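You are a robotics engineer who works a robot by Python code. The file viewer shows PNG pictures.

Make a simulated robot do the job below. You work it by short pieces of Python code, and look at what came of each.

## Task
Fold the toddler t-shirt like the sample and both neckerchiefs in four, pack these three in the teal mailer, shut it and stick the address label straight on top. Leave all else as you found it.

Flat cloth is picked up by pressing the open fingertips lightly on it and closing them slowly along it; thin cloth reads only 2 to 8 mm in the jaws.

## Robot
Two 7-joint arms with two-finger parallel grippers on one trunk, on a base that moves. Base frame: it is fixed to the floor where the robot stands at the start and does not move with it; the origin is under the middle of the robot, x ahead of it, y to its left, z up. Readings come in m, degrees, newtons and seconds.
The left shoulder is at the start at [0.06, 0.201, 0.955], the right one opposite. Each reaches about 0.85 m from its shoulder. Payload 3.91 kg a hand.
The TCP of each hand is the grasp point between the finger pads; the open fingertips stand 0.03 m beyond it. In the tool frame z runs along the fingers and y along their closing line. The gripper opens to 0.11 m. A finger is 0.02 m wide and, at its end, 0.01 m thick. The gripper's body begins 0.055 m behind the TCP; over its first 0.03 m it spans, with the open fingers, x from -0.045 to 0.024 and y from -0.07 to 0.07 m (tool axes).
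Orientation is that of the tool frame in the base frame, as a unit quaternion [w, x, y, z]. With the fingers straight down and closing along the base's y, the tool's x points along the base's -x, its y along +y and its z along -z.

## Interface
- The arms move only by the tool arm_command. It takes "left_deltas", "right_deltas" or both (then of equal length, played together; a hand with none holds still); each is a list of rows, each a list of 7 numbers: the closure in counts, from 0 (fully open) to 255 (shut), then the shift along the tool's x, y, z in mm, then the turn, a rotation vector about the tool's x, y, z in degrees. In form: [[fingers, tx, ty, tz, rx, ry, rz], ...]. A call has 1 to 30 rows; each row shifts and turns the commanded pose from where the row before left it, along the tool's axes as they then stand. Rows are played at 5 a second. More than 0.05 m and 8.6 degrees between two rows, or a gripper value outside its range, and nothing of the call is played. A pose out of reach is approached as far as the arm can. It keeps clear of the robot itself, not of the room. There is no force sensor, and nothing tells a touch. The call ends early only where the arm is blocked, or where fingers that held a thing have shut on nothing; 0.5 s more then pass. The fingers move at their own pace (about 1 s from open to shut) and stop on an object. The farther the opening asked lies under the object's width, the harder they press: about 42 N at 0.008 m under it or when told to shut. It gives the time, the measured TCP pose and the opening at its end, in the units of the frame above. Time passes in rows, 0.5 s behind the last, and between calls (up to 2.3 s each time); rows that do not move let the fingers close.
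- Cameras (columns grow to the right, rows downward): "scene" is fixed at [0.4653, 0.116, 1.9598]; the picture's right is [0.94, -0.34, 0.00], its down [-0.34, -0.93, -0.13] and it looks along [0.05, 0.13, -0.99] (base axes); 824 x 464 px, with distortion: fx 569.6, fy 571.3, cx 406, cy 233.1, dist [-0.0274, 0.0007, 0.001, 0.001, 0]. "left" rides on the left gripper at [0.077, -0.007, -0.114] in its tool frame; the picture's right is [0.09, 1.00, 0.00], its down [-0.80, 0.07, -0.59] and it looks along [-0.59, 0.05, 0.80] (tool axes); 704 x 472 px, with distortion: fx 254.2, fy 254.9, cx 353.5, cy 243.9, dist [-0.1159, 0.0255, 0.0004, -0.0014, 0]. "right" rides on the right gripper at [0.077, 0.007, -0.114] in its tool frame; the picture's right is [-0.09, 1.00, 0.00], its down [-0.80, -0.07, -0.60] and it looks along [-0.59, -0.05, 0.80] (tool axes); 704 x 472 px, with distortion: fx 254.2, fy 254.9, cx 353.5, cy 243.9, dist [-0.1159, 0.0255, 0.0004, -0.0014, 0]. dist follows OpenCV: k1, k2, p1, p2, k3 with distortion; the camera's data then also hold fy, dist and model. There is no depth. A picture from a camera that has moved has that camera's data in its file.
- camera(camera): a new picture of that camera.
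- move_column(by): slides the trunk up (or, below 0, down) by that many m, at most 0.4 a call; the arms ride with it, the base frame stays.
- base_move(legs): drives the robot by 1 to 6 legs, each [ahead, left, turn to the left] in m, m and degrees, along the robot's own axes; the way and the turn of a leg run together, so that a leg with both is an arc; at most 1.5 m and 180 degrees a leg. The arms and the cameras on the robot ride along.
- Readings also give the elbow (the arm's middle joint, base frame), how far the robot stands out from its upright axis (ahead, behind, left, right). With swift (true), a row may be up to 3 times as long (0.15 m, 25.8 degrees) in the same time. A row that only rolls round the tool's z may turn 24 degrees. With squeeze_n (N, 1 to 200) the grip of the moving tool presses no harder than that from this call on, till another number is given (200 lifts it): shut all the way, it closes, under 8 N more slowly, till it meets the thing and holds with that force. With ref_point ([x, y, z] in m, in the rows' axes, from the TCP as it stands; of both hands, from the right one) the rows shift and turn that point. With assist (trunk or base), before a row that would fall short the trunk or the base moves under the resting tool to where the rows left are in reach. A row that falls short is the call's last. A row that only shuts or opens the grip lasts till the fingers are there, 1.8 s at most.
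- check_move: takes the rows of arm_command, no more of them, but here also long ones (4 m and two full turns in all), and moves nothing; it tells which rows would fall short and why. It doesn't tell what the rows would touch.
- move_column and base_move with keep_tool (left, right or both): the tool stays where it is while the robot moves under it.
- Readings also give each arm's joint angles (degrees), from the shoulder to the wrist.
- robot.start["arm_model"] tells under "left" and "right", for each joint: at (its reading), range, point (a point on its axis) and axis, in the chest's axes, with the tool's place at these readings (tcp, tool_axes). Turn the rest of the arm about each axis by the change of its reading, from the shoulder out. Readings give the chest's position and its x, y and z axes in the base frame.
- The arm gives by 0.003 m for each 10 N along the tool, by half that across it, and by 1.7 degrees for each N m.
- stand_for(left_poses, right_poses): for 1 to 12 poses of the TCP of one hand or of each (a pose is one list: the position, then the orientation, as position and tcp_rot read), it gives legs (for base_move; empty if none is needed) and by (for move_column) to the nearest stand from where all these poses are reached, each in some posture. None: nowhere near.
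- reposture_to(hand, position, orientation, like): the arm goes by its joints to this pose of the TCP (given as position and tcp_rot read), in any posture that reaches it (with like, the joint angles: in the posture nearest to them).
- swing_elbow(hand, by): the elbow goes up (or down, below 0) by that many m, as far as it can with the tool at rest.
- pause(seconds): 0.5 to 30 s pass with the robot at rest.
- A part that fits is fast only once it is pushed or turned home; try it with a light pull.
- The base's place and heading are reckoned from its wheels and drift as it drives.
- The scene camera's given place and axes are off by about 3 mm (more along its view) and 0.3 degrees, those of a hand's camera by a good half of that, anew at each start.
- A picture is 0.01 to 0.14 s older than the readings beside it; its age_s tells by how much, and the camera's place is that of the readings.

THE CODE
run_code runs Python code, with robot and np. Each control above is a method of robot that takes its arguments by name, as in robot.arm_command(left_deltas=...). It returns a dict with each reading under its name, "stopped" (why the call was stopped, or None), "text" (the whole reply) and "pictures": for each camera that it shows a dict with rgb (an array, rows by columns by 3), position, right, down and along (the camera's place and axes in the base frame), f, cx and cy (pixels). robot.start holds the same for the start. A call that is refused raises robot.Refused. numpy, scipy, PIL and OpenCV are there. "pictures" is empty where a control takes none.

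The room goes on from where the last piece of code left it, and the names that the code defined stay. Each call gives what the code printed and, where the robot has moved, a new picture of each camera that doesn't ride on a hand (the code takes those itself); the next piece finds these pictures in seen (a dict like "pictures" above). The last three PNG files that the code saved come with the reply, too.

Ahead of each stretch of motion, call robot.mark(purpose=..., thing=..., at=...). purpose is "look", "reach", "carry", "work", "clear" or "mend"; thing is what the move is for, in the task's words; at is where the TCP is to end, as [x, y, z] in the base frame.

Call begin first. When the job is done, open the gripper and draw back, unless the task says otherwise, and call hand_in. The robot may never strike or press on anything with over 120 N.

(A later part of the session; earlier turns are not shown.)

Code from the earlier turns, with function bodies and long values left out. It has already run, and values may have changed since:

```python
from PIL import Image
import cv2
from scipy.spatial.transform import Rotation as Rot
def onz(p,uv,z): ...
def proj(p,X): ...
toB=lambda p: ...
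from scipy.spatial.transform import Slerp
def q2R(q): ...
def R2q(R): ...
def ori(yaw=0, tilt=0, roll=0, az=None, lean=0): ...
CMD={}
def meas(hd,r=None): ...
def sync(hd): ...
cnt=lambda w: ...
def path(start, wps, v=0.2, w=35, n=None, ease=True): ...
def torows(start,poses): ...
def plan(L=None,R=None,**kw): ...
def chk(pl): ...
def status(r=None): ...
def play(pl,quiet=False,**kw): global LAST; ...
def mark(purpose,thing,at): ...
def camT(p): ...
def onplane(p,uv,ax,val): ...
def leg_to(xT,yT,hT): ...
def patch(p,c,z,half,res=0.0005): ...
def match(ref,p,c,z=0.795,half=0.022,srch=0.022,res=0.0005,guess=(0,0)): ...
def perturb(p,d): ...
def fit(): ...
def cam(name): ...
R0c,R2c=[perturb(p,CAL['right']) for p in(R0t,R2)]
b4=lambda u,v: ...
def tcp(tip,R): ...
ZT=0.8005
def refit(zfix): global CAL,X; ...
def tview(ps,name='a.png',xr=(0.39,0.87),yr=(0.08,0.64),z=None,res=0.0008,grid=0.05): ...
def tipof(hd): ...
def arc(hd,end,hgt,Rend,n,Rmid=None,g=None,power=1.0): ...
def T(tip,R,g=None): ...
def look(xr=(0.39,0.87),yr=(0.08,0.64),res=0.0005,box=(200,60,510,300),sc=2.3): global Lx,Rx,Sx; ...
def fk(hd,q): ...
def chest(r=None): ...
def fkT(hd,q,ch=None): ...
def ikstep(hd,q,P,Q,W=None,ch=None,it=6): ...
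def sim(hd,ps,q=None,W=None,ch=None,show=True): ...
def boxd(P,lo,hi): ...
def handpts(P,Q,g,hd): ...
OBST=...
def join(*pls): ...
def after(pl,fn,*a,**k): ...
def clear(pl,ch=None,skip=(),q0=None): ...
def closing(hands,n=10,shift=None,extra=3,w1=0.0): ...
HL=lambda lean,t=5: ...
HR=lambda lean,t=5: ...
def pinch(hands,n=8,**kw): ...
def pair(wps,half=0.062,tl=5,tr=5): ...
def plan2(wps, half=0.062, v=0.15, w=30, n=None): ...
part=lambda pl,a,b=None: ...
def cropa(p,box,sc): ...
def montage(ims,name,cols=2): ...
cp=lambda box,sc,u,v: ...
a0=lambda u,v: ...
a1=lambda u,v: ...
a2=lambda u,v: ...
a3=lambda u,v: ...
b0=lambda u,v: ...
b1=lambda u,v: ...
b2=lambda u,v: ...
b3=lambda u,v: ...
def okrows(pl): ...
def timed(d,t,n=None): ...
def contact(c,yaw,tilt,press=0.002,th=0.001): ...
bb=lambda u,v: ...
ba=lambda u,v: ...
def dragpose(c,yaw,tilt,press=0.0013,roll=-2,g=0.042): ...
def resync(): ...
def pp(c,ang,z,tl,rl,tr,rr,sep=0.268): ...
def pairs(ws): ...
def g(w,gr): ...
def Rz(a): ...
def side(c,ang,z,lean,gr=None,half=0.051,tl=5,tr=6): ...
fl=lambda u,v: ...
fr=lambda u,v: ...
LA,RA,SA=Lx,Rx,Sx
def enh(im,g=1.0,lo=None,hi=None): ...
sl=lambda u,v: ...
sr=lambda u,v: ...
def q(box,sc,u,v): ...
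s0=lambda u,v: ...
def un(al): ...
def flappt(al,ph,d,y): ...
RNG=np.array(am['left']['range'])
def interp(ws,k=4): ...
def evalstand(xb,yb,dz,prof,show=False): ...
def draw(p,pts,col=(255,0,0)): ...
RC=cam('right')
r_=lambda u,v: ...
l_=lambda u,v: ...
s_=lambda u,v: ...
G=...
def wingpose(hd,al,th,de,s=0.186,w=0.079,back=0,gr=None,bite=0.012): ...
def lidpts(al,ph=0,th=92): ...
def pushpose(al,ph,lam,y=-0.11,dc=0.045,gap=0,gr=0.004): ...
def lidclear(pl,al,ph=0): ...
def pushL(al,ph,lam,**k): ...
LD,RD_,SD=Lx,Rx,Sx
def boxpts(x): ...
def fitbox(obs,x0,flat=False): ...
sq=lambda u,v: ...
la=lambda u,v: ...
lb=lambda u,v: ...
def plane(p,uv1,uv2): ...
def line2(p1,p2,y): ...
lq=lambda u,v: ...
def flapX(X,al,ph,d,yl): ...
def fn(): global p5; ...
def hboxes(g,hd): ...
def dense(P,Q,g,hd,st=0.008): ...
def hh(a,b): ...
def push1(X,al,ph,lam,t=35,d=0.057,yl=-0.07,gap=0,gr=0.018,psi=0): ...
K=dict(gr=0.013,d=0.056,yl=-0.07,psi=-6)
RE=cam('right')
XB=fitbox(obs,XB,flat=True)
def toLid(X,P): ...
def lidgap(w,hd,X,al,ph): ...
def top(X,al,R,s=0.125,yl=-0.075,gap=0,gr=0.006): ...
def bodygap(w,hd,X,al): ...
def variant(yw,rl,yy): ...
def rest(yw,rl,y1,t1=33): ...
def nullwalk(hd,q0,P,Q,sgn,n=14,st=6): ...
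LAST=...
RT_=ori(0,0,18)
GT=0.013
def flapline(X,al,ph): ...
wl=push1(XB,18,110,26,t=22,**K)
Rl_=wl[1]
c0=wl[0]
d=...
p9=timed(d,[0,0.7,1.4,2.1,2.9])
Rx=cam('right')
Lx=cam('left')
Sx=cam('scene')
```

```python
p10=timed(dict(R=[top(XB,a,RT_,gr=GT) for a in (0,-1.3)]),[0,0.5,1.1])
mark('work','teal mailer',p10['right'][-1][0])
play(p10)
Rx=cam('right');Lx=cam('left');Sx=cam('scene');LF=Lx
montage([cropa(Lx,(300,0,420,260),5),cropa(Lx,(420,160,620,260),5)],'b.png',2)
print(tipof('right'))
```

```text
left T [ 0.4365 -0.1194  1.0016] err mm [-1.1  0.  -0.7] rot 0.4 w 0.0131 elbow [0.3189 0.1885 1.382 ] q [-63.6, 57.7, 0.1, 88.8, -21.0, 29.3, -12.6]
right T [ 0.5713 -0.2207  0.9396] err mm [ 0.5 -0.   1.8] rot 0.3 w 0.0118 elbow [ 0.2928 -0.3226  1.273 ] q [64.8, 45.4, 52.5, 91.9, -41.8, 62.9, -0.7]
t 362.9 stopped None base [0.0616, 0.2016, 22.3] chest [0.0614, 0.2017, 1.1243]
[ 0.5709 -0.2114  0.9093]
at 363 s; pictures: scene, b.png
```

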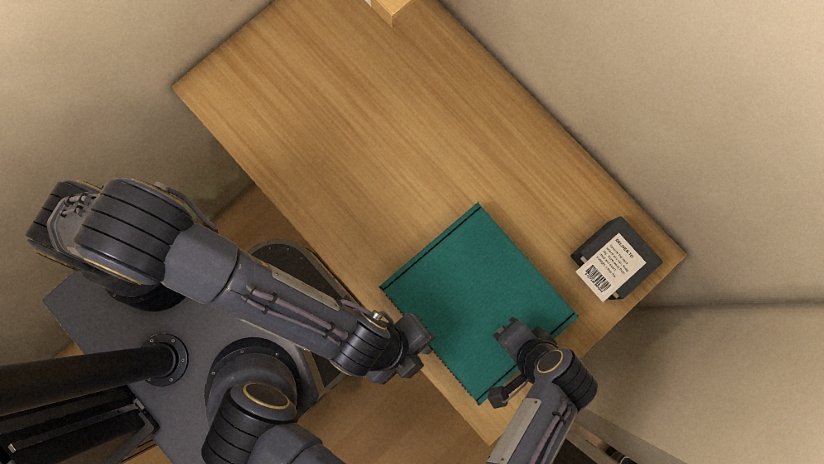

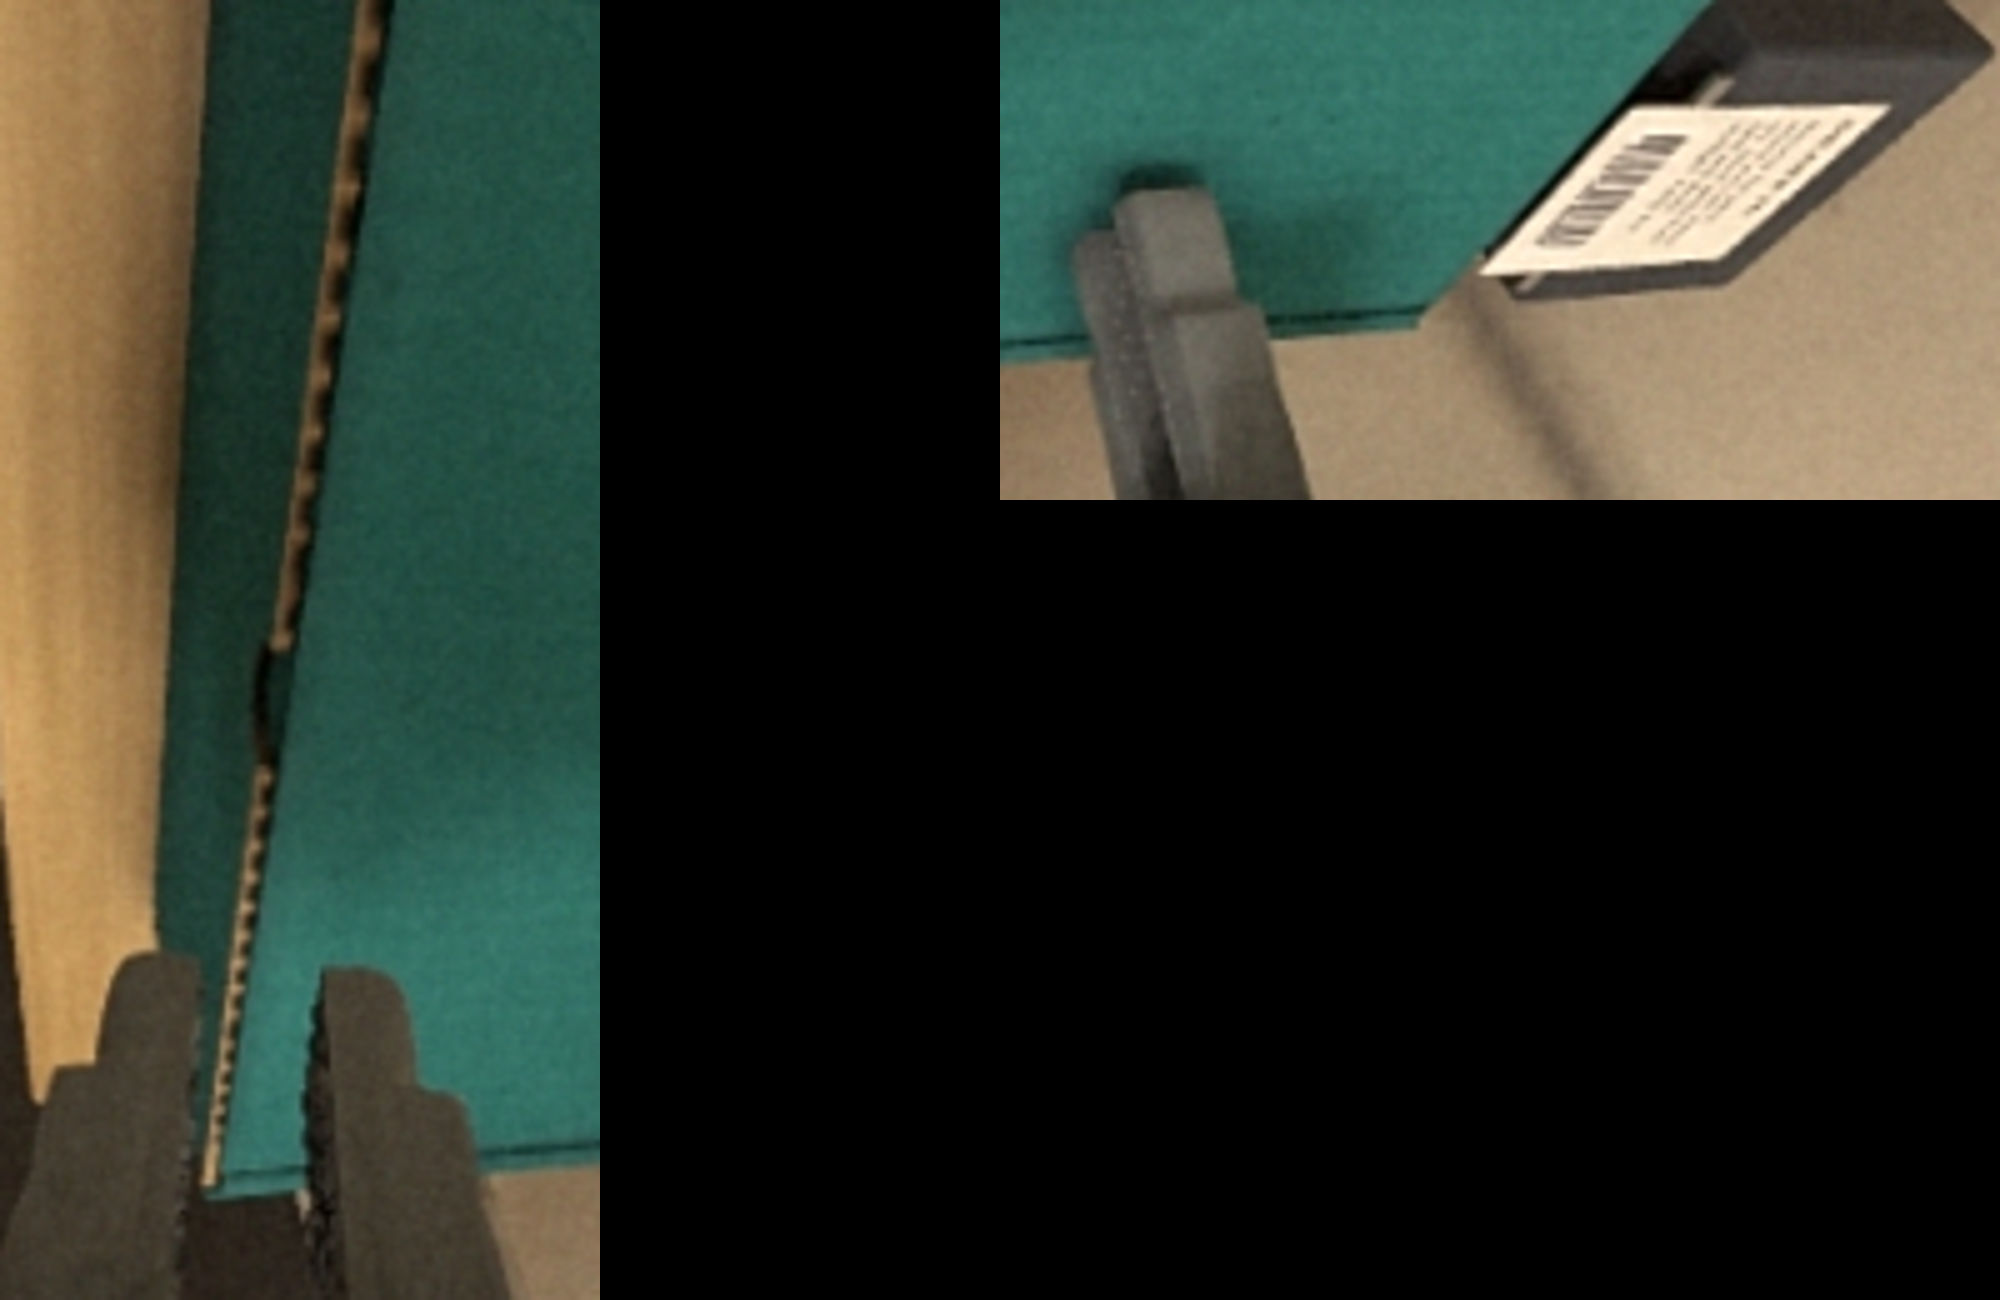

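```python
OBST.pop('lid',None);OBST.pop('lidtop',None)
for k in ('wF','wL','wR','wB'): OBST.pop(k,None)
XB[6]=0
OBST['block']=((0.782,-0.327,0.8),(0.9,-0.204,0.872));OBST['box']=((0.45,-0.283,0.8),(0.70,0.003,0.909))
def boxgap(w,hd):
    Rb=Rot.from_euler('xyz',XB[3:6],degrees=True).as_matrix();D=dense(*w,hd,0.005);P=(D-XB[:3])@Rb
    tb=boxd(D,(0.414,-0.365,0.75),(0.985,0.64,ZT)).min()
    return tuple(round(1000*v) for v in (boxd(P,(-0.2435,-0.14,-0.107),(0.003,0.14,0.002)).min(),boxd(D,*OBST['block']).min(),tb,boxd(D,*OBST['stub']).min()))
PSI,PIT=37,7
RG=Rz(PSI)@HR(90-PIT,0);zg=RG[:,2]
grasp=np.array([0.772,-0.283,0.8725])
Rs=CMD['right'][1];sl_=Slerp([0,1],Rot.from_matrix([Rs,RG]));S_=lambda t:sl_(t).as_matrix()
W=[T((0.578,-0.216,0.94),S_(0.03),0.014),T((0.62,-0.25,0.99),S_(0.25),0.018),T((0.68,-0.29,1.0),S_(0.55),0.022),T((0.722,-0.315,0.955),S_(0.83),0.026),T(grasp-0.04*zg+np.array([0,0,0.02]),S_(0.98),0.028),T(grasp-0.036*zg,RG,0.028)]
pr=timed(dict(R=W),[0,0.6,1.6,2.7,3.8,4.8,5.4]);clear(pr);chk(pr)
print([boxgap(w,'right') for w in pr['right']][::2]);print(boxgap(T(grasp,RG,0.028),'right'))
o=sim('right',pr['right']+[T(grasp,RG,0.028)],show=False);print(np.round([x[0] for x in o][::4]));print(np.round(o[-1][0]),o[-1][1:])
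```

```text
right end q [  74.  106.  111.   50.  -49.   65. -182.] elbow [ 0.2823 -0.2992  0.9294] max elbow y -0.299 wrist [ 0.5572 -0.4449  0.9056] err 0.0000
    {'bodyZ': (17, 27), 'tipZ': (50, 27), 'stub': (18, 27), 'block': (34, 27), 'box': (1, 0)}
    arms apart 74 27
rows [28] right hand would fall short: row 27 (row 27: joint 2, 3, 7 at its end (1 is at the shoulder); short by 0.004 m and 1.0 degrees; another posture of the arm reaches the last pose; with assist the robot looks for a place from which the rows are in reach)
[(2, 202, 109, 186), (22, 203, 130, 185), (45, 200, 152, 187), (68, 195, 176, 177), (78, 187, 186, 163), (78, 178, 186, 149), (77, 166, 184, 135), (71, 150, 178, 101), (57, 122, 153, 66), (39, 92, 116, 36), (27, 68, 86, 24), (30, 47, 56, 21), (34, 37, 34, 18), (35, 34, 21, 18)]
(14, 5, 14, 40)
[[  65.   45.   53.   92.  -42.   63.   -1.]
 [  69.   39.   59.   95.  -43.   59.   -9.]
 [  77.   38.   67.   97.  -50.   46.  -28.]
 [  86.   49.   75.   97.  -59.   31.  -56.]
 [  89.   76.   89.   88.  -61.   33. -101.]
 [  83.   97.  103.   71.  -55.   49. -148.]
 [  75.  105.  110.   54.  -50.   62. -176.]
 [  69.  107.  111.   48.  -50.   62. -182.]]
[  69.  107.  111.   48.  -50.   62. -182.] (array([ 0.305 , -0.2901,  0.9294]), array([ 0.5857, -0.4234,  0.9012]), np.float64(1.078033721729801e-10))
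at 363 s; pictures: scene
```

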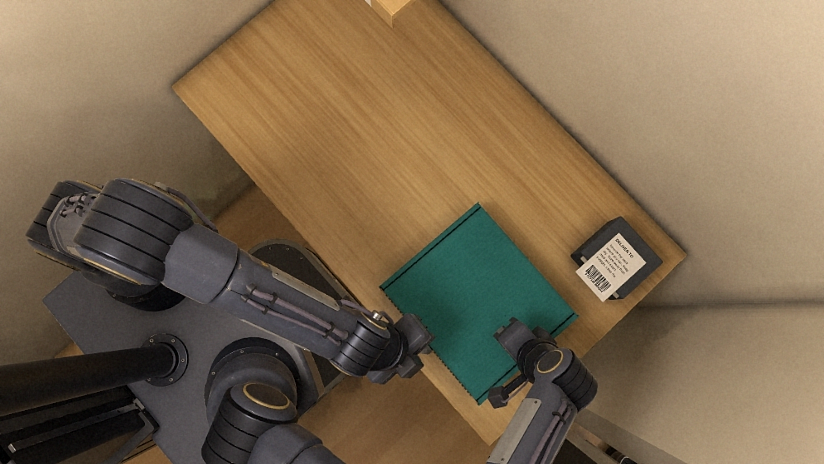

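```python
def sols(hd,w,ch=None,N=150,seed=0):
    rs=np.random.RandomState(seed);out=[]
    for i in range(N):
        qq=rs.uniform(RNG[:,0],RNG[:,1]);qq[1]=rs.uniform(0,110);qq[3]=rs.uniform(30,110)
        qq,e=ikstep(hd,qq,w[0],w[1],ch=ch,it=25);qq=(qq+180)%360-180
        if e<1e-4 and np.allclose(fkT(hd,qq,ch)[1],w[1],atol=1e-3):
            m=np.minimum(qq-RNG[:,0],RNG[:,1]-qq).min()
            if m>0: out.append((m,qq,fkT(hd,qq,ch)[2][3]))
    return sorted(out,key=lambda a:-a[2][2])
c0_,C_=chest()
for dz in (0,-0.17):
    ss=sols('right',T(grasp,RG),ch=(c0_+np.array([0,0,dz]),C_));print('dz',dz)
    for m,qq,E in ss[::max(1,len(ss)//14)]: print(round(m),np.round(qq),np.round(E,2))
```

```text
dz 0
38 [ 44.  75. -11.  48.  88.  77. 133.] [ 0.43 -0.28  1.13]
32 [ 39.  76. -24.  48. 100.  83. 134.] [ 0.45 -0.26  1.13]
38 [ 49.  75.   3.  48.  75.  72. 134.] [ 0.4  -0.3   1.12]
43 [  52.   75.    9.   48. -110.  -69.  -45.] [ 0.39 -0.31  1.12]
36 [ 53.  75.  13.  48.  67.  68. 136.] [ 0.39 -0.31  1.12]
42 [  55.   76.   18.   48. -119.  -66.  -43.] [ 0.38 -0.32  1.11]
42 [  55.   76.   19.   48. -120.  -66.  -43.] [ 0.38 -0.32  1.11]
21 [ 30.  83. -52.  48. 125.  94. 138.] [ 0.48 -0.21  1.1 ]
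35 [  59.   77.   28.   48. -129.  -62.  -41.] [ 0.36 -0.33  1.1 ]
18 [ 28.  86. -61.  48. -45. -97. -39.] [ 0.49 -0.19  1.09]
16 [ 27.  89. -68.  48. 142.  99. 143.] [ 0.49 -0.18  1.08]
25 [ 65.  82.  49.  48.  28.  57. 147.] [ 0.33 -0.34  1.06]
14 [  25.   93.  -78.   48.  -28. -101.  -33.] [ 0.5  -0.17  1.06]
16 [ 69.  88.  66.  48.   6.  55. 156.] [ 0.31 -0.34  1.02]
10 [ 70.  93.  77.  48.  -9.  55. 162.] [ 0.3  -0.33  1.  ]
14 [ 71. 100.  94.  48. 150. -57.  -9.] [ 0.3  -0.31  0.96]
3 [  33.  115. -138.   48.   35. -100.   -7.] [ 0.45 -0.14  0.93]
dz -0.17
30 [ 35.  52. -18.  63.  90.  79. 142.] [ 0.41 -0.25  1.1 ]
26 [ 25.  57. -40.  63. -75. -89. -37.] [ 0.45 -0.21  1.09]
25 [ 23.  58. -43.  63. -72. -90. -36.] [ 0.45 -0.21  1.08]
27 [ 50.  52.  13.  63.  68.  66. 145.] [ 0.36 -0.3   1.08]
22 [ 21.  60. -49.  63. 112.  93. 145.] [ 0.46 -0.2   1.08]
24 [ 57.  54.  26.  63.  58.  61. 148.] [ 0.34 -0.32  1.06]
36 [  60.   55.   33.   63. -128.  -58.  -30.] [ 0.33 -0.33  1.05]
21 [ 62.  56.  37.  63.  48.  56. 151.] [ 0.32 -0.34  1.05]
26 [  64.   58.   43.   63. -138.  -54.  -26.] [ 0.32 -0.34  1.03]
12 [-111.  -62. -124.   63. -152.  -50.  -19.] [ 0.3  -0.35  1.  ]
6 [ 71.  66.  64.  63.  17.  49. 166.] [ 0.29 -0.36  0.98]
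2 [-108.  -68. -111.   63.   10.   48.  170.] [ 0.29 -0.36  0.97]
1 [  17.   95. -116.   63.    5. -114.   -2.] [ 0.51 -0.12  0.89]
12 [  72.   92.  110.   63.  -49.   57. -160.] [ 0.29 -0.34  0.83]
5 [  25.  105. -140.   63. -148.  109. -167.] [ 0.49 -0.14  0.82]
17 [  69.   98.  122.   63.  -62.   62. -155.] [ 0.31 -0.32  0.8 ]
4 [ 62. 106. 143.  63.  98. -74.  29.] [ 0.35 -0.28  0.77]
at 363 s; pictures: none, as the robot has not moved
```

```python
q0_=np.array(LAST['right_joint angles']);pre=T(grasp-0.036*zg,RG)
q1,e=ikstep('right',[53,75,13,52,67,68,136],pre[0],pre[1],it=30);print(np.round(q1),e)
for t in np.linspace(0,1,11):
    P,R,pts,_=fkT('right',q0_+(q1-q0_)*t);print(round(t,1),'tip',np.round(P+0.03*R[:,2],3),'z',np.round(R[:,2],2),'x',np.round(R[:,0],2),'wrist',np.round(pts[5],3),boxgap((P,R,0.02),'right'))
```

```text
[ 56.  73.  12.  50.  66.  71. 135.] 4.611102534756203e-16
0.0 tip [ 0.57  -0.212  0.912] z [-0.    0.31 -0.95] x [-1.  0.  0.] wrist [ 0.571 -0.284  1.135] (0, 200, 105, 185)
0.1 tip [ 0.574 -0.198  0.902] z [-0.01  0.46 -0.89] x [-0.92  0.34  0.19] wrist [ 0.576 -0.307  1.111] (0, 189, 92, 157)
0.2 tip [ 0.583 -0.188  0.897] z [ 0.02  0.59 -0.8 ] x [-0.7   0.58  0.41] wrist [ 0.579 -0.328  1.086] (0, 173, 83, 142)
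0.3 tip [ 0.598 -0.183  0.893] z [ 0.08  0.7  -0.71] x [-0.39  0.68  0.62] wrist [ 0.58  -0.348  1.06 ] (0, 147, 80, 137)
0.4 tip [ 0.617 -0.184  0.891] z [ 0.16  0.77 -0.61] x [-0.04  0.62  0.78] wrist [ 0.579 -0.366  1.035] (0, 125, 80, 114)
0.5 tip [ 0.638 -0.191  0.889] z [ 0.26  0.82 -0.52] x [0.29 0.44 0.85] wrist [ 0.577 -0.383  1.01 ] (0, 114, 78, 96)
0.6 tip [ 0.662 -0.204  0.887] z [ 0.37  0.83 -0.42] x [0.55 0.17 0.82] wrist [ 0.574 -0.398  0.986] (0, 98, 70, 91)
0.7 tip [ 0.685 -0.223  0.884] z [ 0.49  0.8  -0.34] x [ 0.7  -0.13  0.7 ] wrist [ 0.57  -0.412  0.964] (0, 80, 51, 69)
0.8 tip [ 0.707 -0.247  0.881] z [ 0.6   0.76 -0.26] x [ 0.75 -0.42  0.5 ] wrist [ 0.565 -0.424  0.943] (0, 62, 33, 50)
0.9 tip [ 0.727 -0.274  0.879] z [ 0.7   0.68 -0.19] x [ 0.71 -0.66  0.26] wrist [ 0.561 -0.435  0.923] (0, 47, 22, 42)
1.0 tip [ 0.743 -0.305  0.877] z [ 0.79  0.6  -0.12] x [ 0.6 -0.8  0. ] wrist [ 0.557 -0.445  0.906] (35, 33, 18, 18)
at 363 s; pictures: none, as the robot has not moved
```

```python
print(onz(RC,(370,58),0),onz(RC,(290,66.7),0))
montage([enh(cropa(RE,(120,0,460,300),2.4),1,120,230),enh(cropa(RD_,(120,0,460,300),2.4),1,120,230),enh(cropa(RC,(230,0,470,130),3.4),1,40,200),enh(cropa(SA,(520,280,824,464),2.68),1,40,190)],'b.png',2)
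def wl_draw(p,y,xs=(0.628,0.985)):
    im=p['rgb'].copy()
    for x in xs:
        for z in np.arange(0,1.5,0.1):
            X=np.array([x,y,z])
            if (X-p['position'])@np.array(p['along'])>0.15*np.linalg.norm(X-p['position'])+0.0:
                uv=np.ravel(proj(p,X))[:2]
                if np.all(np.abs(uv)<1000): cv2.circle(im,(int(round(uv[0])),int(round(uv[1]))),1,(255,0,0),-1)
    return im
montage([wl_draw(RE,-0.505),wl_draw(RC,-0.505),wl_draw(SA,-0.505),wl_draw(R2c,-0.505)],'a.png',2)
```

```text
[ 0.6203 -0.5062  0.    ] [ 0.9711 -0.5064  0.    ]
at 363 s; pictures: b.png, a.png
```

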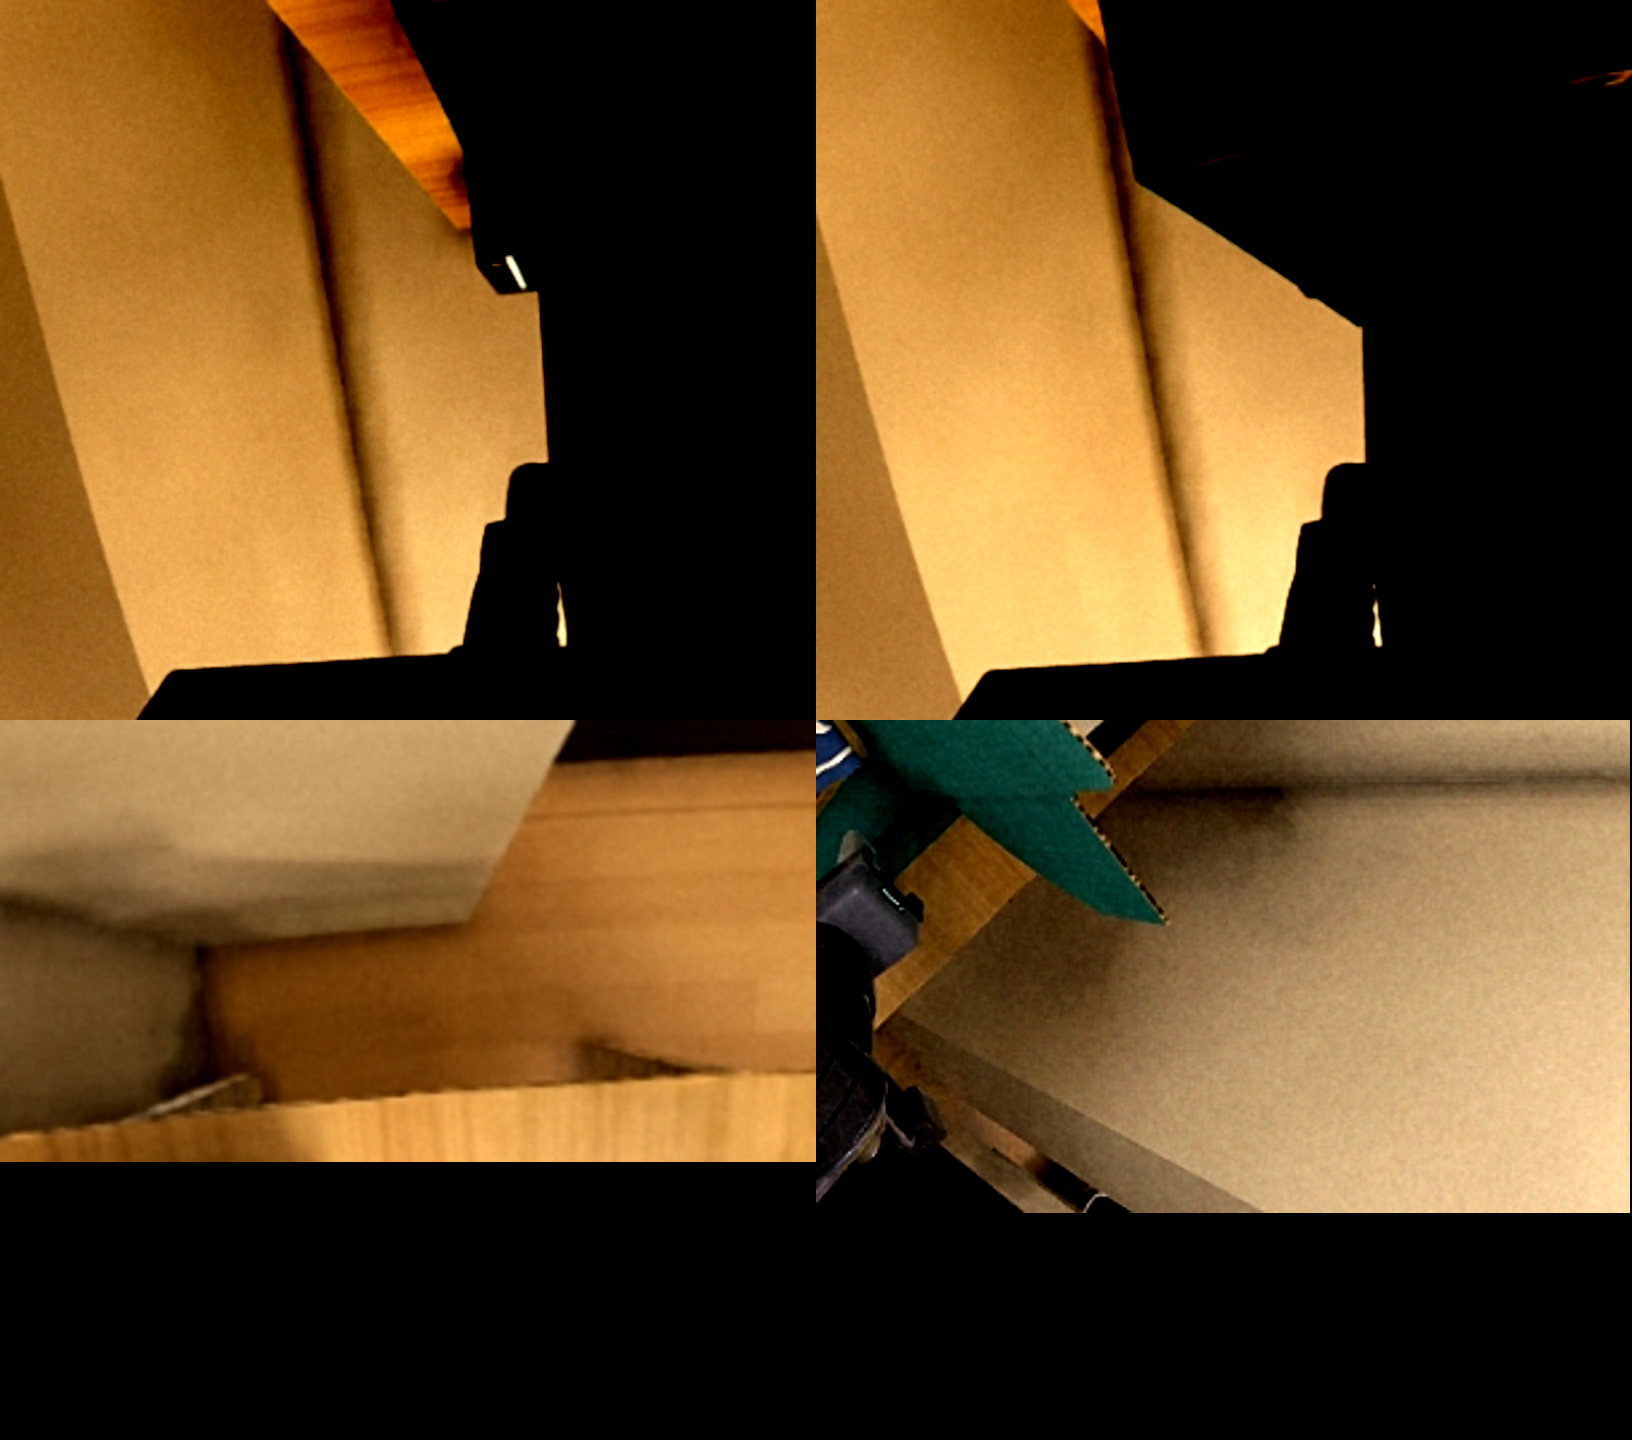

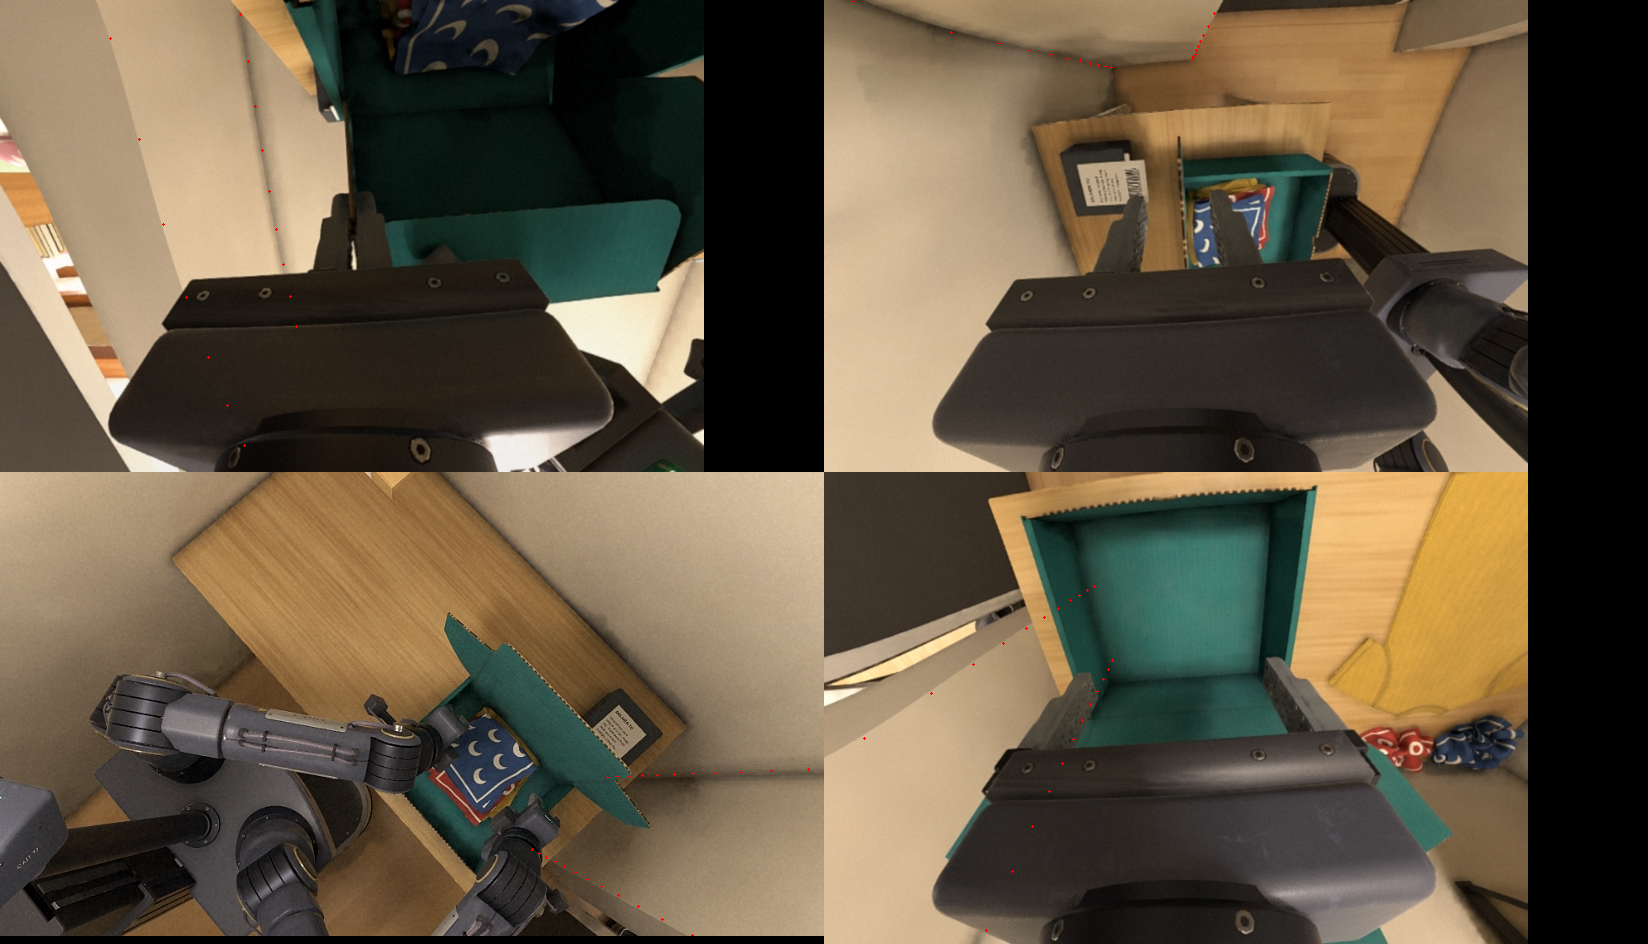

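```python
pre_tip=np.array([0.741,-0.291,0.8735]);pre=T(pre_tip,RG)
q1,e=ikstep('right',[53,75,13,52,67,68,136],pre[0],pre[1],it=30)
Rq=lambda t:fkT('right',q0_+(q1-q0_)*t)[1]
Rs=CMD['right'][1]
WR=[T((0.574,-0.212,0.942),Rq(0.05),0.014),T((0.598,-0.218,0.985),Rq(0.25),0.016),T((0.65,-0.235,1.003),Rq(0.5),0.02),T((0.705,-0.265,0.985),Rq(0.74),0.024),T((0.735,-0.286,0.935),Rq(0.94),0.028),T(pre_tip+np.array([0,0,0.018]),RG,0.028),T(pre_tip,RG,0.028)]
tl=tipof('left');tl1=np.array([0.53,0.05,1.01])
WL=[T(tl+(tl1-tl)*u,HL(12+2*u,20),0.013) for u in (0.1,0.35,0.65,0.87,1,1,1)]
pr=timed(dict(L=WL,R=WR),[0,0.6,1.5,2.5,3.5,4.5,5.2,5.7]);clear(pr);chk(pr)
print([boxgap(w,'right') for w in pr['right']][::2],boxgap(pr['right'][-1],'right'))
o=sim('right',pr['right']+[T(grasp,RG,0.028)],show=False);print(np.round([x[0] for x in o][::4]));print(np.round(o[-1][0]),o[-1][1:])
```

```text
left end q [-39.  37.   3. 108. -23.  26. -33.] elbow [0.3497 0.3351 1.4225] max elbow y 0.335 wrist [0.4765 0.1304 1.2243] err 0.0000
    {}
right end q [ 66.  76.  37.  54.  42.  60. 139.] elbow [ 0.3246 -0.3476  1.0954] max elbow y -0.323 wrist [ 0.5547 -0.4314  0.9022] err 0.0000
    {'bodyZ': (14, 39), 'tipZ': (47, 39), 'stub': (13, 21), 'block': (36, 36), 'box': (0, 0)}
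    arms apart 86 0
rows [40, 40] every row is in reach
[(0, 201, 108, 182), (15, 208, 123, 170), (29, 209, 137, 155), (43, 207, 151, 131), (56, 204, 164, 113), (66, 199, 173, 104), (74, 191, 181, 88), (81, 181, 189, 67), (85, 170, 193, 51), (80, 157, 187, 43), (71, 142, 178, 40), (61, 126, 157, 30), (50, 113, 138, 23), (38, 96, 117, 20), (27, 76, 96, 28), (22, 58, 77, 31), (22, 44, 58, 30), (23, 37, 39, 30), (23, 36, 26, 32), (23, 36, 16, 32)] (23, 36, 15, 32)
[[ 65.  45.  53.  91. -41.  63.   0.]
 [ 65.  44.  53.  87. -33.  69.   7.]
 [ 64.  46.  51.  77. -19.  78.  27.]
 [ 63.  49.  47.  68.  -7.  82.  50.]
 [ 63.  53.  43.  62.   6.  82.  75.]
 [ 62.  58.  41.  56.  16.  80.  98.]
 [ 63.  61.  38.  56.  26.  73. 118.]
 [ 65.  66.  38.  56.  34.  66. 131.]
 [ 66.  70.  37.  57.  40.  61. 138.]
 [ 66.  75.  37.  55.  43.  59. 140.]
 [ 61.  79.  37.  48.  42.  60. 142.]]
[ 61.  79.  37.  48.  42.  60. 142.] (array([ 0.3496, -0.3344,  1.0846]), array([ 0.5857, -0.4234,  0.9012]), np.float64(1.5784974147619785e-10))
at 363 s; pictures: scene
```

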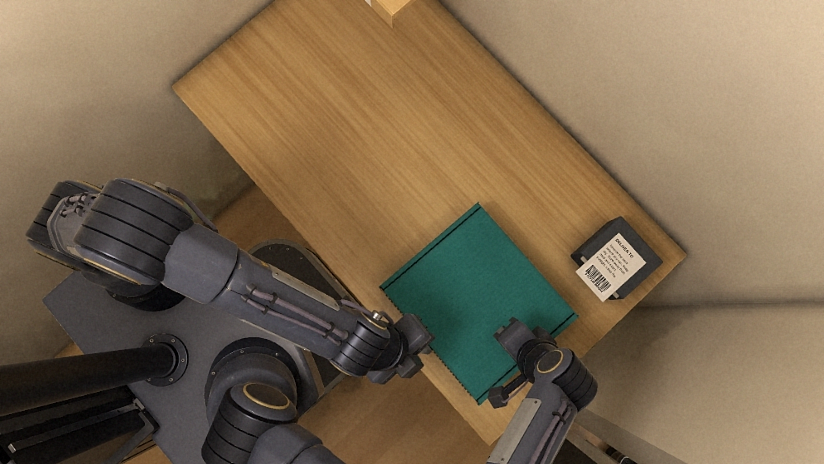

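```python
WR=[T((0.573,-0.208,0.942),Rq(0.05),0.014),T((0.588,-0.198,0.982),Rq(0.25),0.016),T((0.625,-0.198,0.998),Rq(0.5),0.02),T((0.678,-0.225,0.99),Rq(0.74),0.024),T((0.728,-0.277,0.945),Rq(0.95),0.028),T(pre_tip+np.array([0,0,0.022]),RG,0.028),T(pre_tip,RG,0.028)]
pr=timed(dict(L=WL,R=WR),[0,0.5,1.5,2.7,3.9,5.0,5.7,6.2]);clear(pr);chk(pr)
print([boxgap(w,'right') for w in pr['right']][::2],boxgap(pr['right'][-1],'right'))
o=sim('right',pr['right'],show=False);print(np.round([np.hypot(max(0.62-x[2][0],0),x[2][1]+0.506) for x in o],3)[::2])
```

```text
left end q [-39.  37.   3. 108. -23.  26. -33.] elbow [0.3497 0.3351 1.4225] max elbow y 0.335 wrist [0.4765 0.1304 1.2243] err 0.0000
    {}
right end q [ 65.  76.  34.  54.  45.  61. 138.] elbow [ 0.3292 -0.346   1.1001] max elbow y -0.322 wrist [ 0.5547 -0.4314  0.9022] err 0.0000
    {'bodyZ': (14, 36), 'tipZ': (47, 36), 'stub': (31, 32), 'block': (36, 34), 'box': (2, 0)}
    arms apart 87 0
rows [37, 37] every row is in reach
[(2, 202, 110, 181), (24, 210, 131, 168), (39, 210, 146, 147), (52, 210, 159, 133), (61, 207, 169, 128), (68, 202, 176, 118), (75, 195, 183, 101), (81, 187, 188, 91), (77, 177, 185, 91), (72, 165, 180, 91), (66, 152, 165, 77), (58, 139, 150, 69), (46, 120, 131, 58), (28, 96, 109, 52), (14, 73, 89, 41), (17, 51, 66, 34), (23, 37, 40, 31), (23, 36, 23, 32), (23, 36, 15, 32)] (23, 36, 15, 32)
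[0.224 0.213 0.194 0.176 0.161 0.144 0.132 0.127 0.124 0.118 0.115 0.115 0.108 0.101 0.102 0.098 0.098 0.099 0.099]
at 363 s; pictures: scene
```

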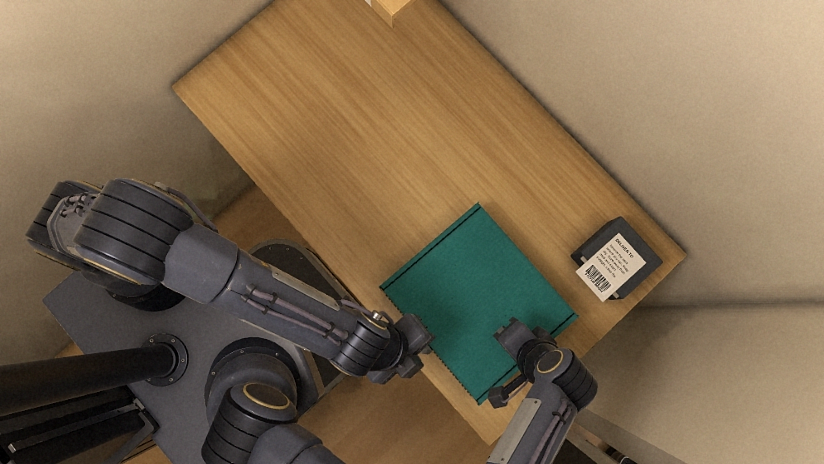

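```python
mark('clear','teal mailer',pr['right'][7][0])
play(part(pr,0,8))
Lx=cam('left');Sx=cam('scene');Rx=cam('right')
Image.fromarray(np.vstack([Lx['rgb'][:330],Rx['rgb'][:330]])).resize((1232,1155),Image.LANCZOS).save('b.png')
montage([cropa(Sx,(360,190,610,440),4.5)],'a.png',1)
```

```text
left T [ 0.4622 -0.0653  1.0121] err mm [-1.2  0.1 -0.8] rot 0.3 w 0.0131 elbow [0.3323 0.2294 1.402 ] q [-57.8, 51.2, 0.2, 96.8, -22.3, 27.0, -17.1]
right T [ 0.5838 -0.2175  1.0011] err mm [-0.  -0.4  0.3] rot 0.3 w 0.015 elbow [ 0.2884 -0.3229  1.276 ] q [65.7, 44.9, 51.8, 80.7, -17.5, 75.0, 31.0]
t 365.0 stopped None base [0.0616, 0.2016, 22.3] chest [0.0616, 0.2017, 1.1258]
at 365 s; pictures: scene, b.png, a.png
```

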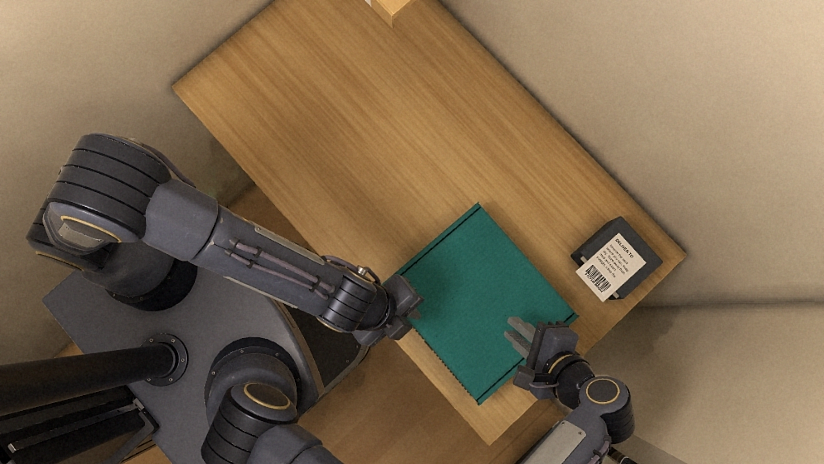

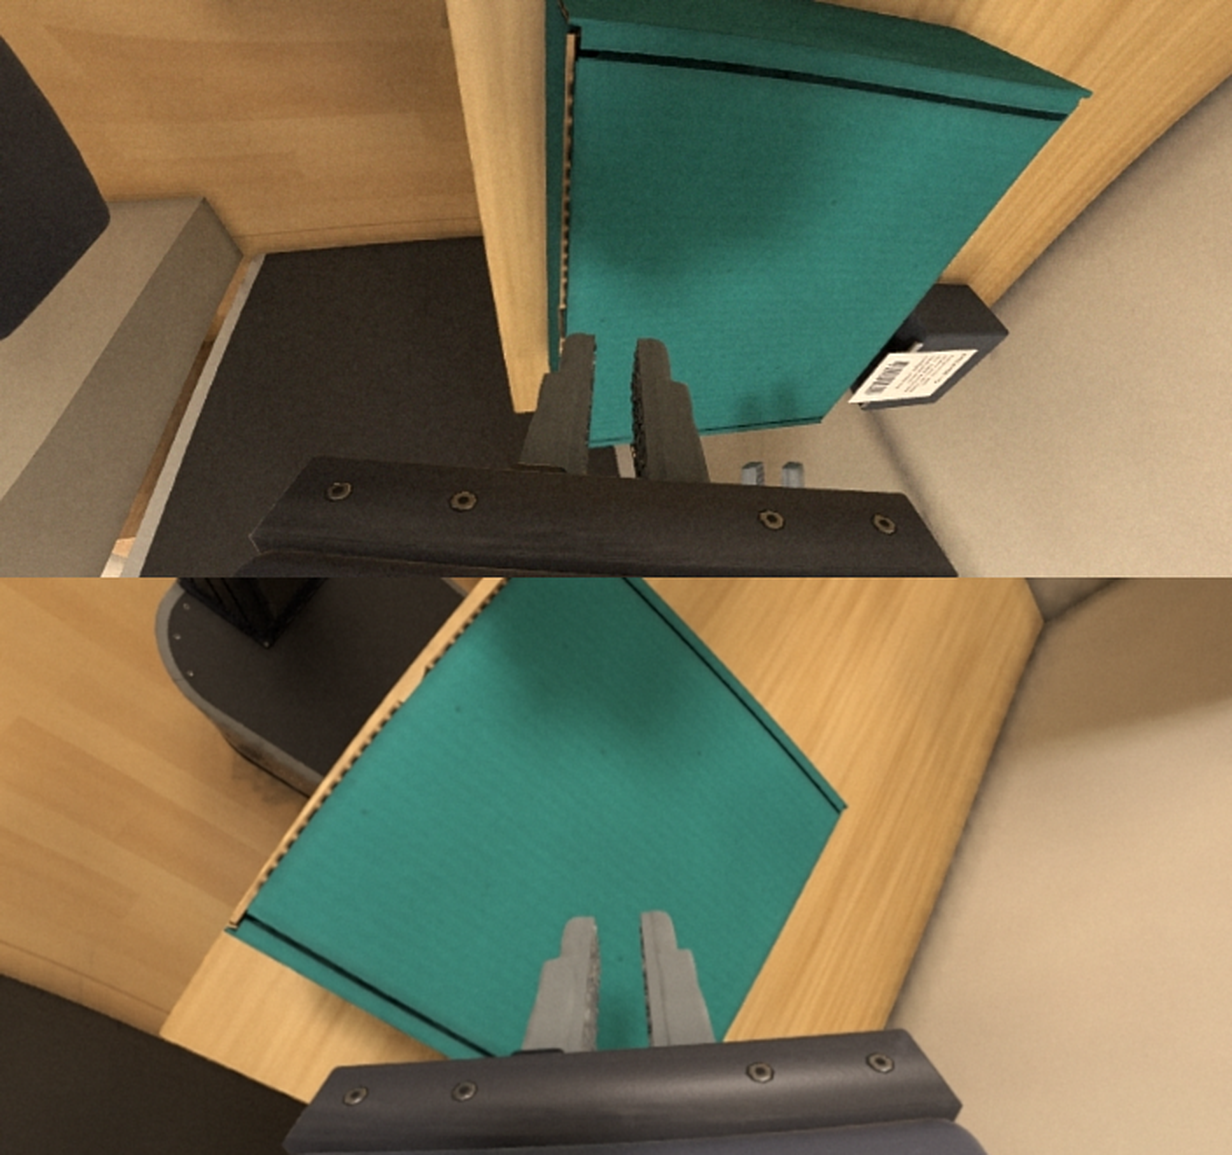

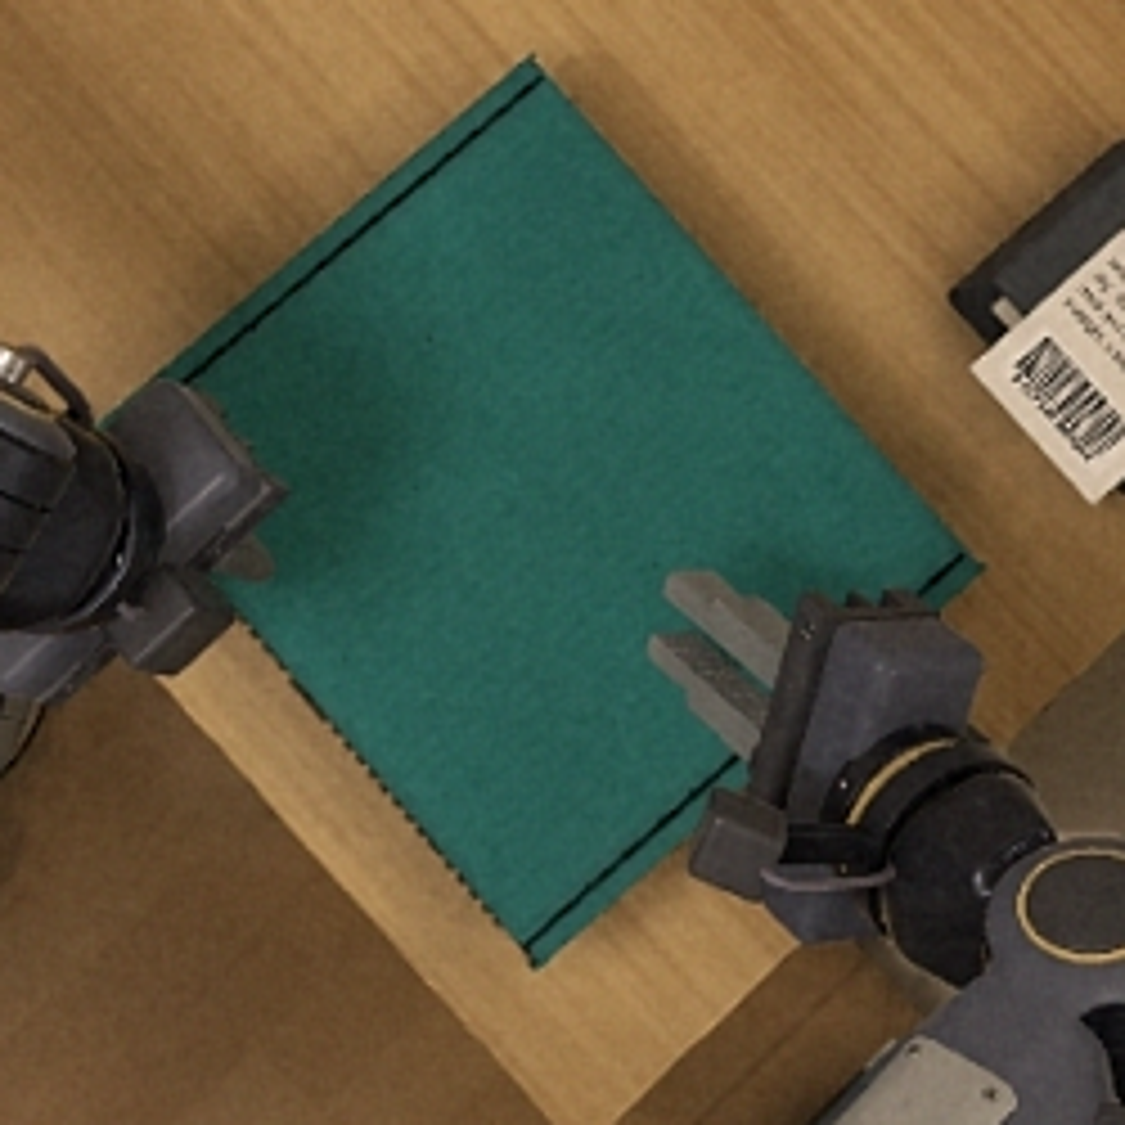

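```python
mark('reach','address label',pre[0])
play(part(pr,8,30))
Lx=cam('left');Sx=cam('scene');Rx=cam('right')
lab=[G[k][0] for k in ('lab farL','lab farR','lab nearL','lab nearR')]
Image.fromarray(np.vstack([draw(Lx,lab)[:330],draw(Rx,lab)[:330]])).resize((1232,1155),Image.LANCZOS).save('b.png')
LG,RG1,SG=Lx,Rx,Sx
```

```text
left T [0.5231 0.0605 1.0359] err mm [-0.   0.3 -1.5] rot 0.3 w 0.0131 elbow [0.3487 0.3383 1.422 ] q [-39.4, 36.9, 3.2, 108.7, -24.0, 25.9, -32.4]
right T [ 0.7089 -0.2995  0.9423] err mm [ 0.5 -0.   0. ] rot 0.1 w 0.0272 elbow [ 0.3146 -0.3487  1.16  ] q [66.1, 65.3, 35.4, 63.1, 44.1, 60.0, 135.9]
t 369.8 stopped None base [0.0616, 0.2015, 22.3] chest [0.0619, 0.2021, 1.1239]
at 370 s; pictures: scene, b.png
```

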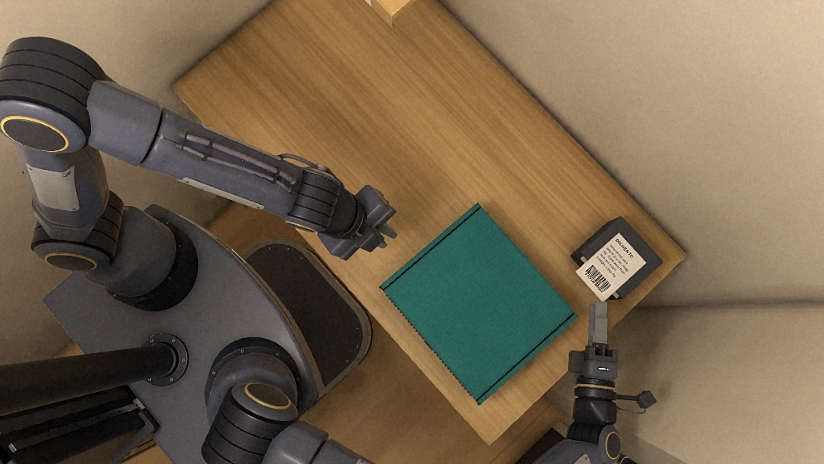

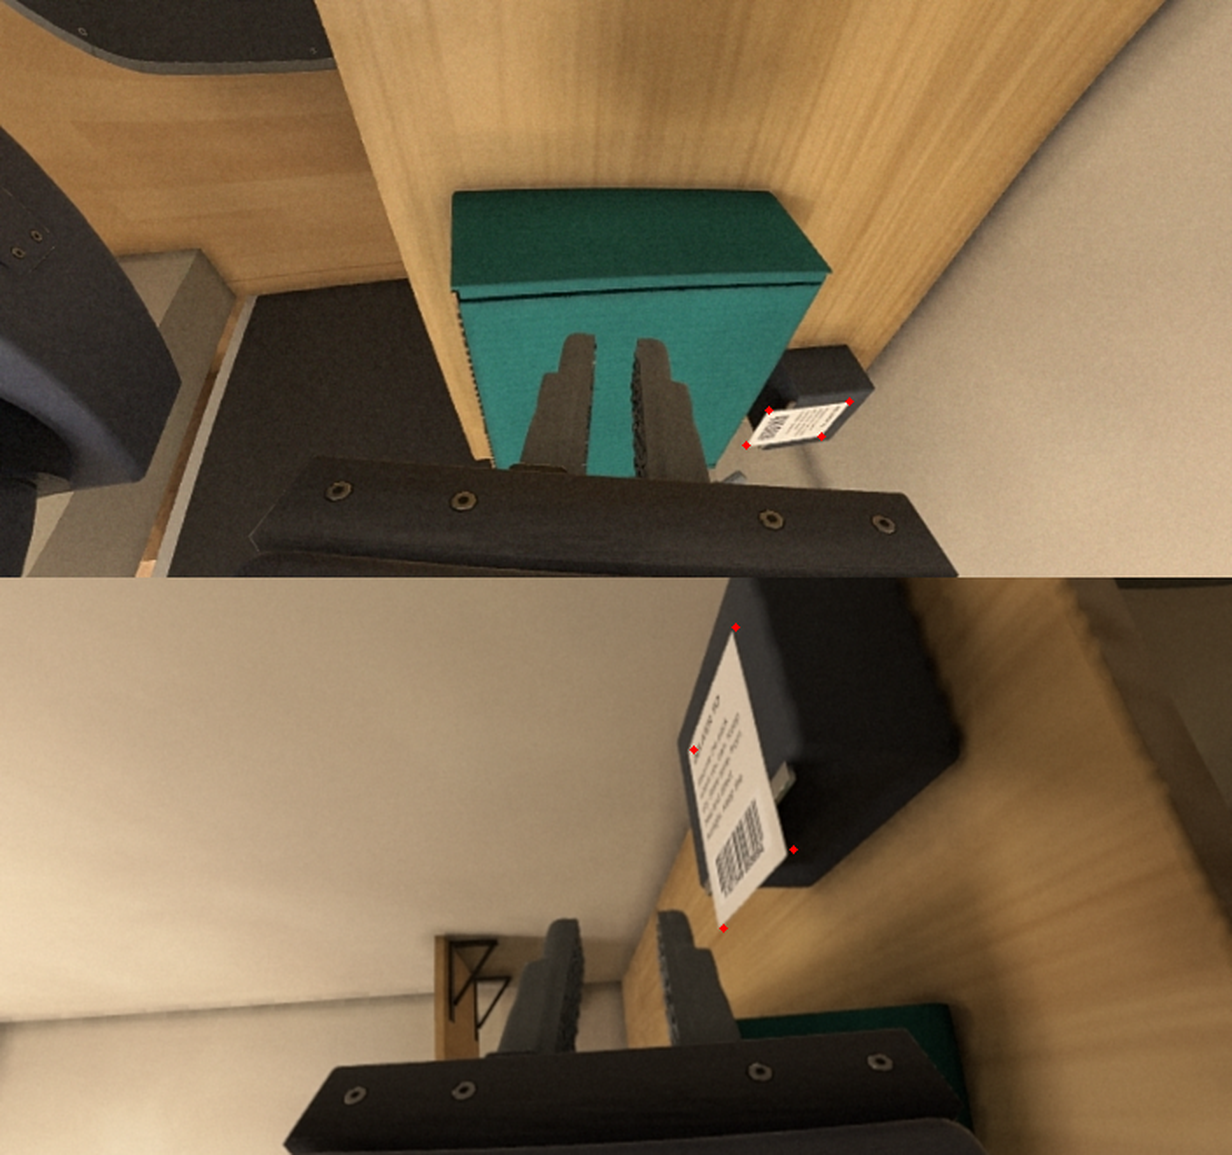

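```python
montage([cropa(RG1,(380,10,480,220),5),cropa(SG,(565,210,670,315),10)],'b.png',2)
tview([SG],'a.png',(0.42,0.73),(-0.31,0.04),0.9085,0.0003,0.05)
```

```text
at 370 s; pictures: a.png
```

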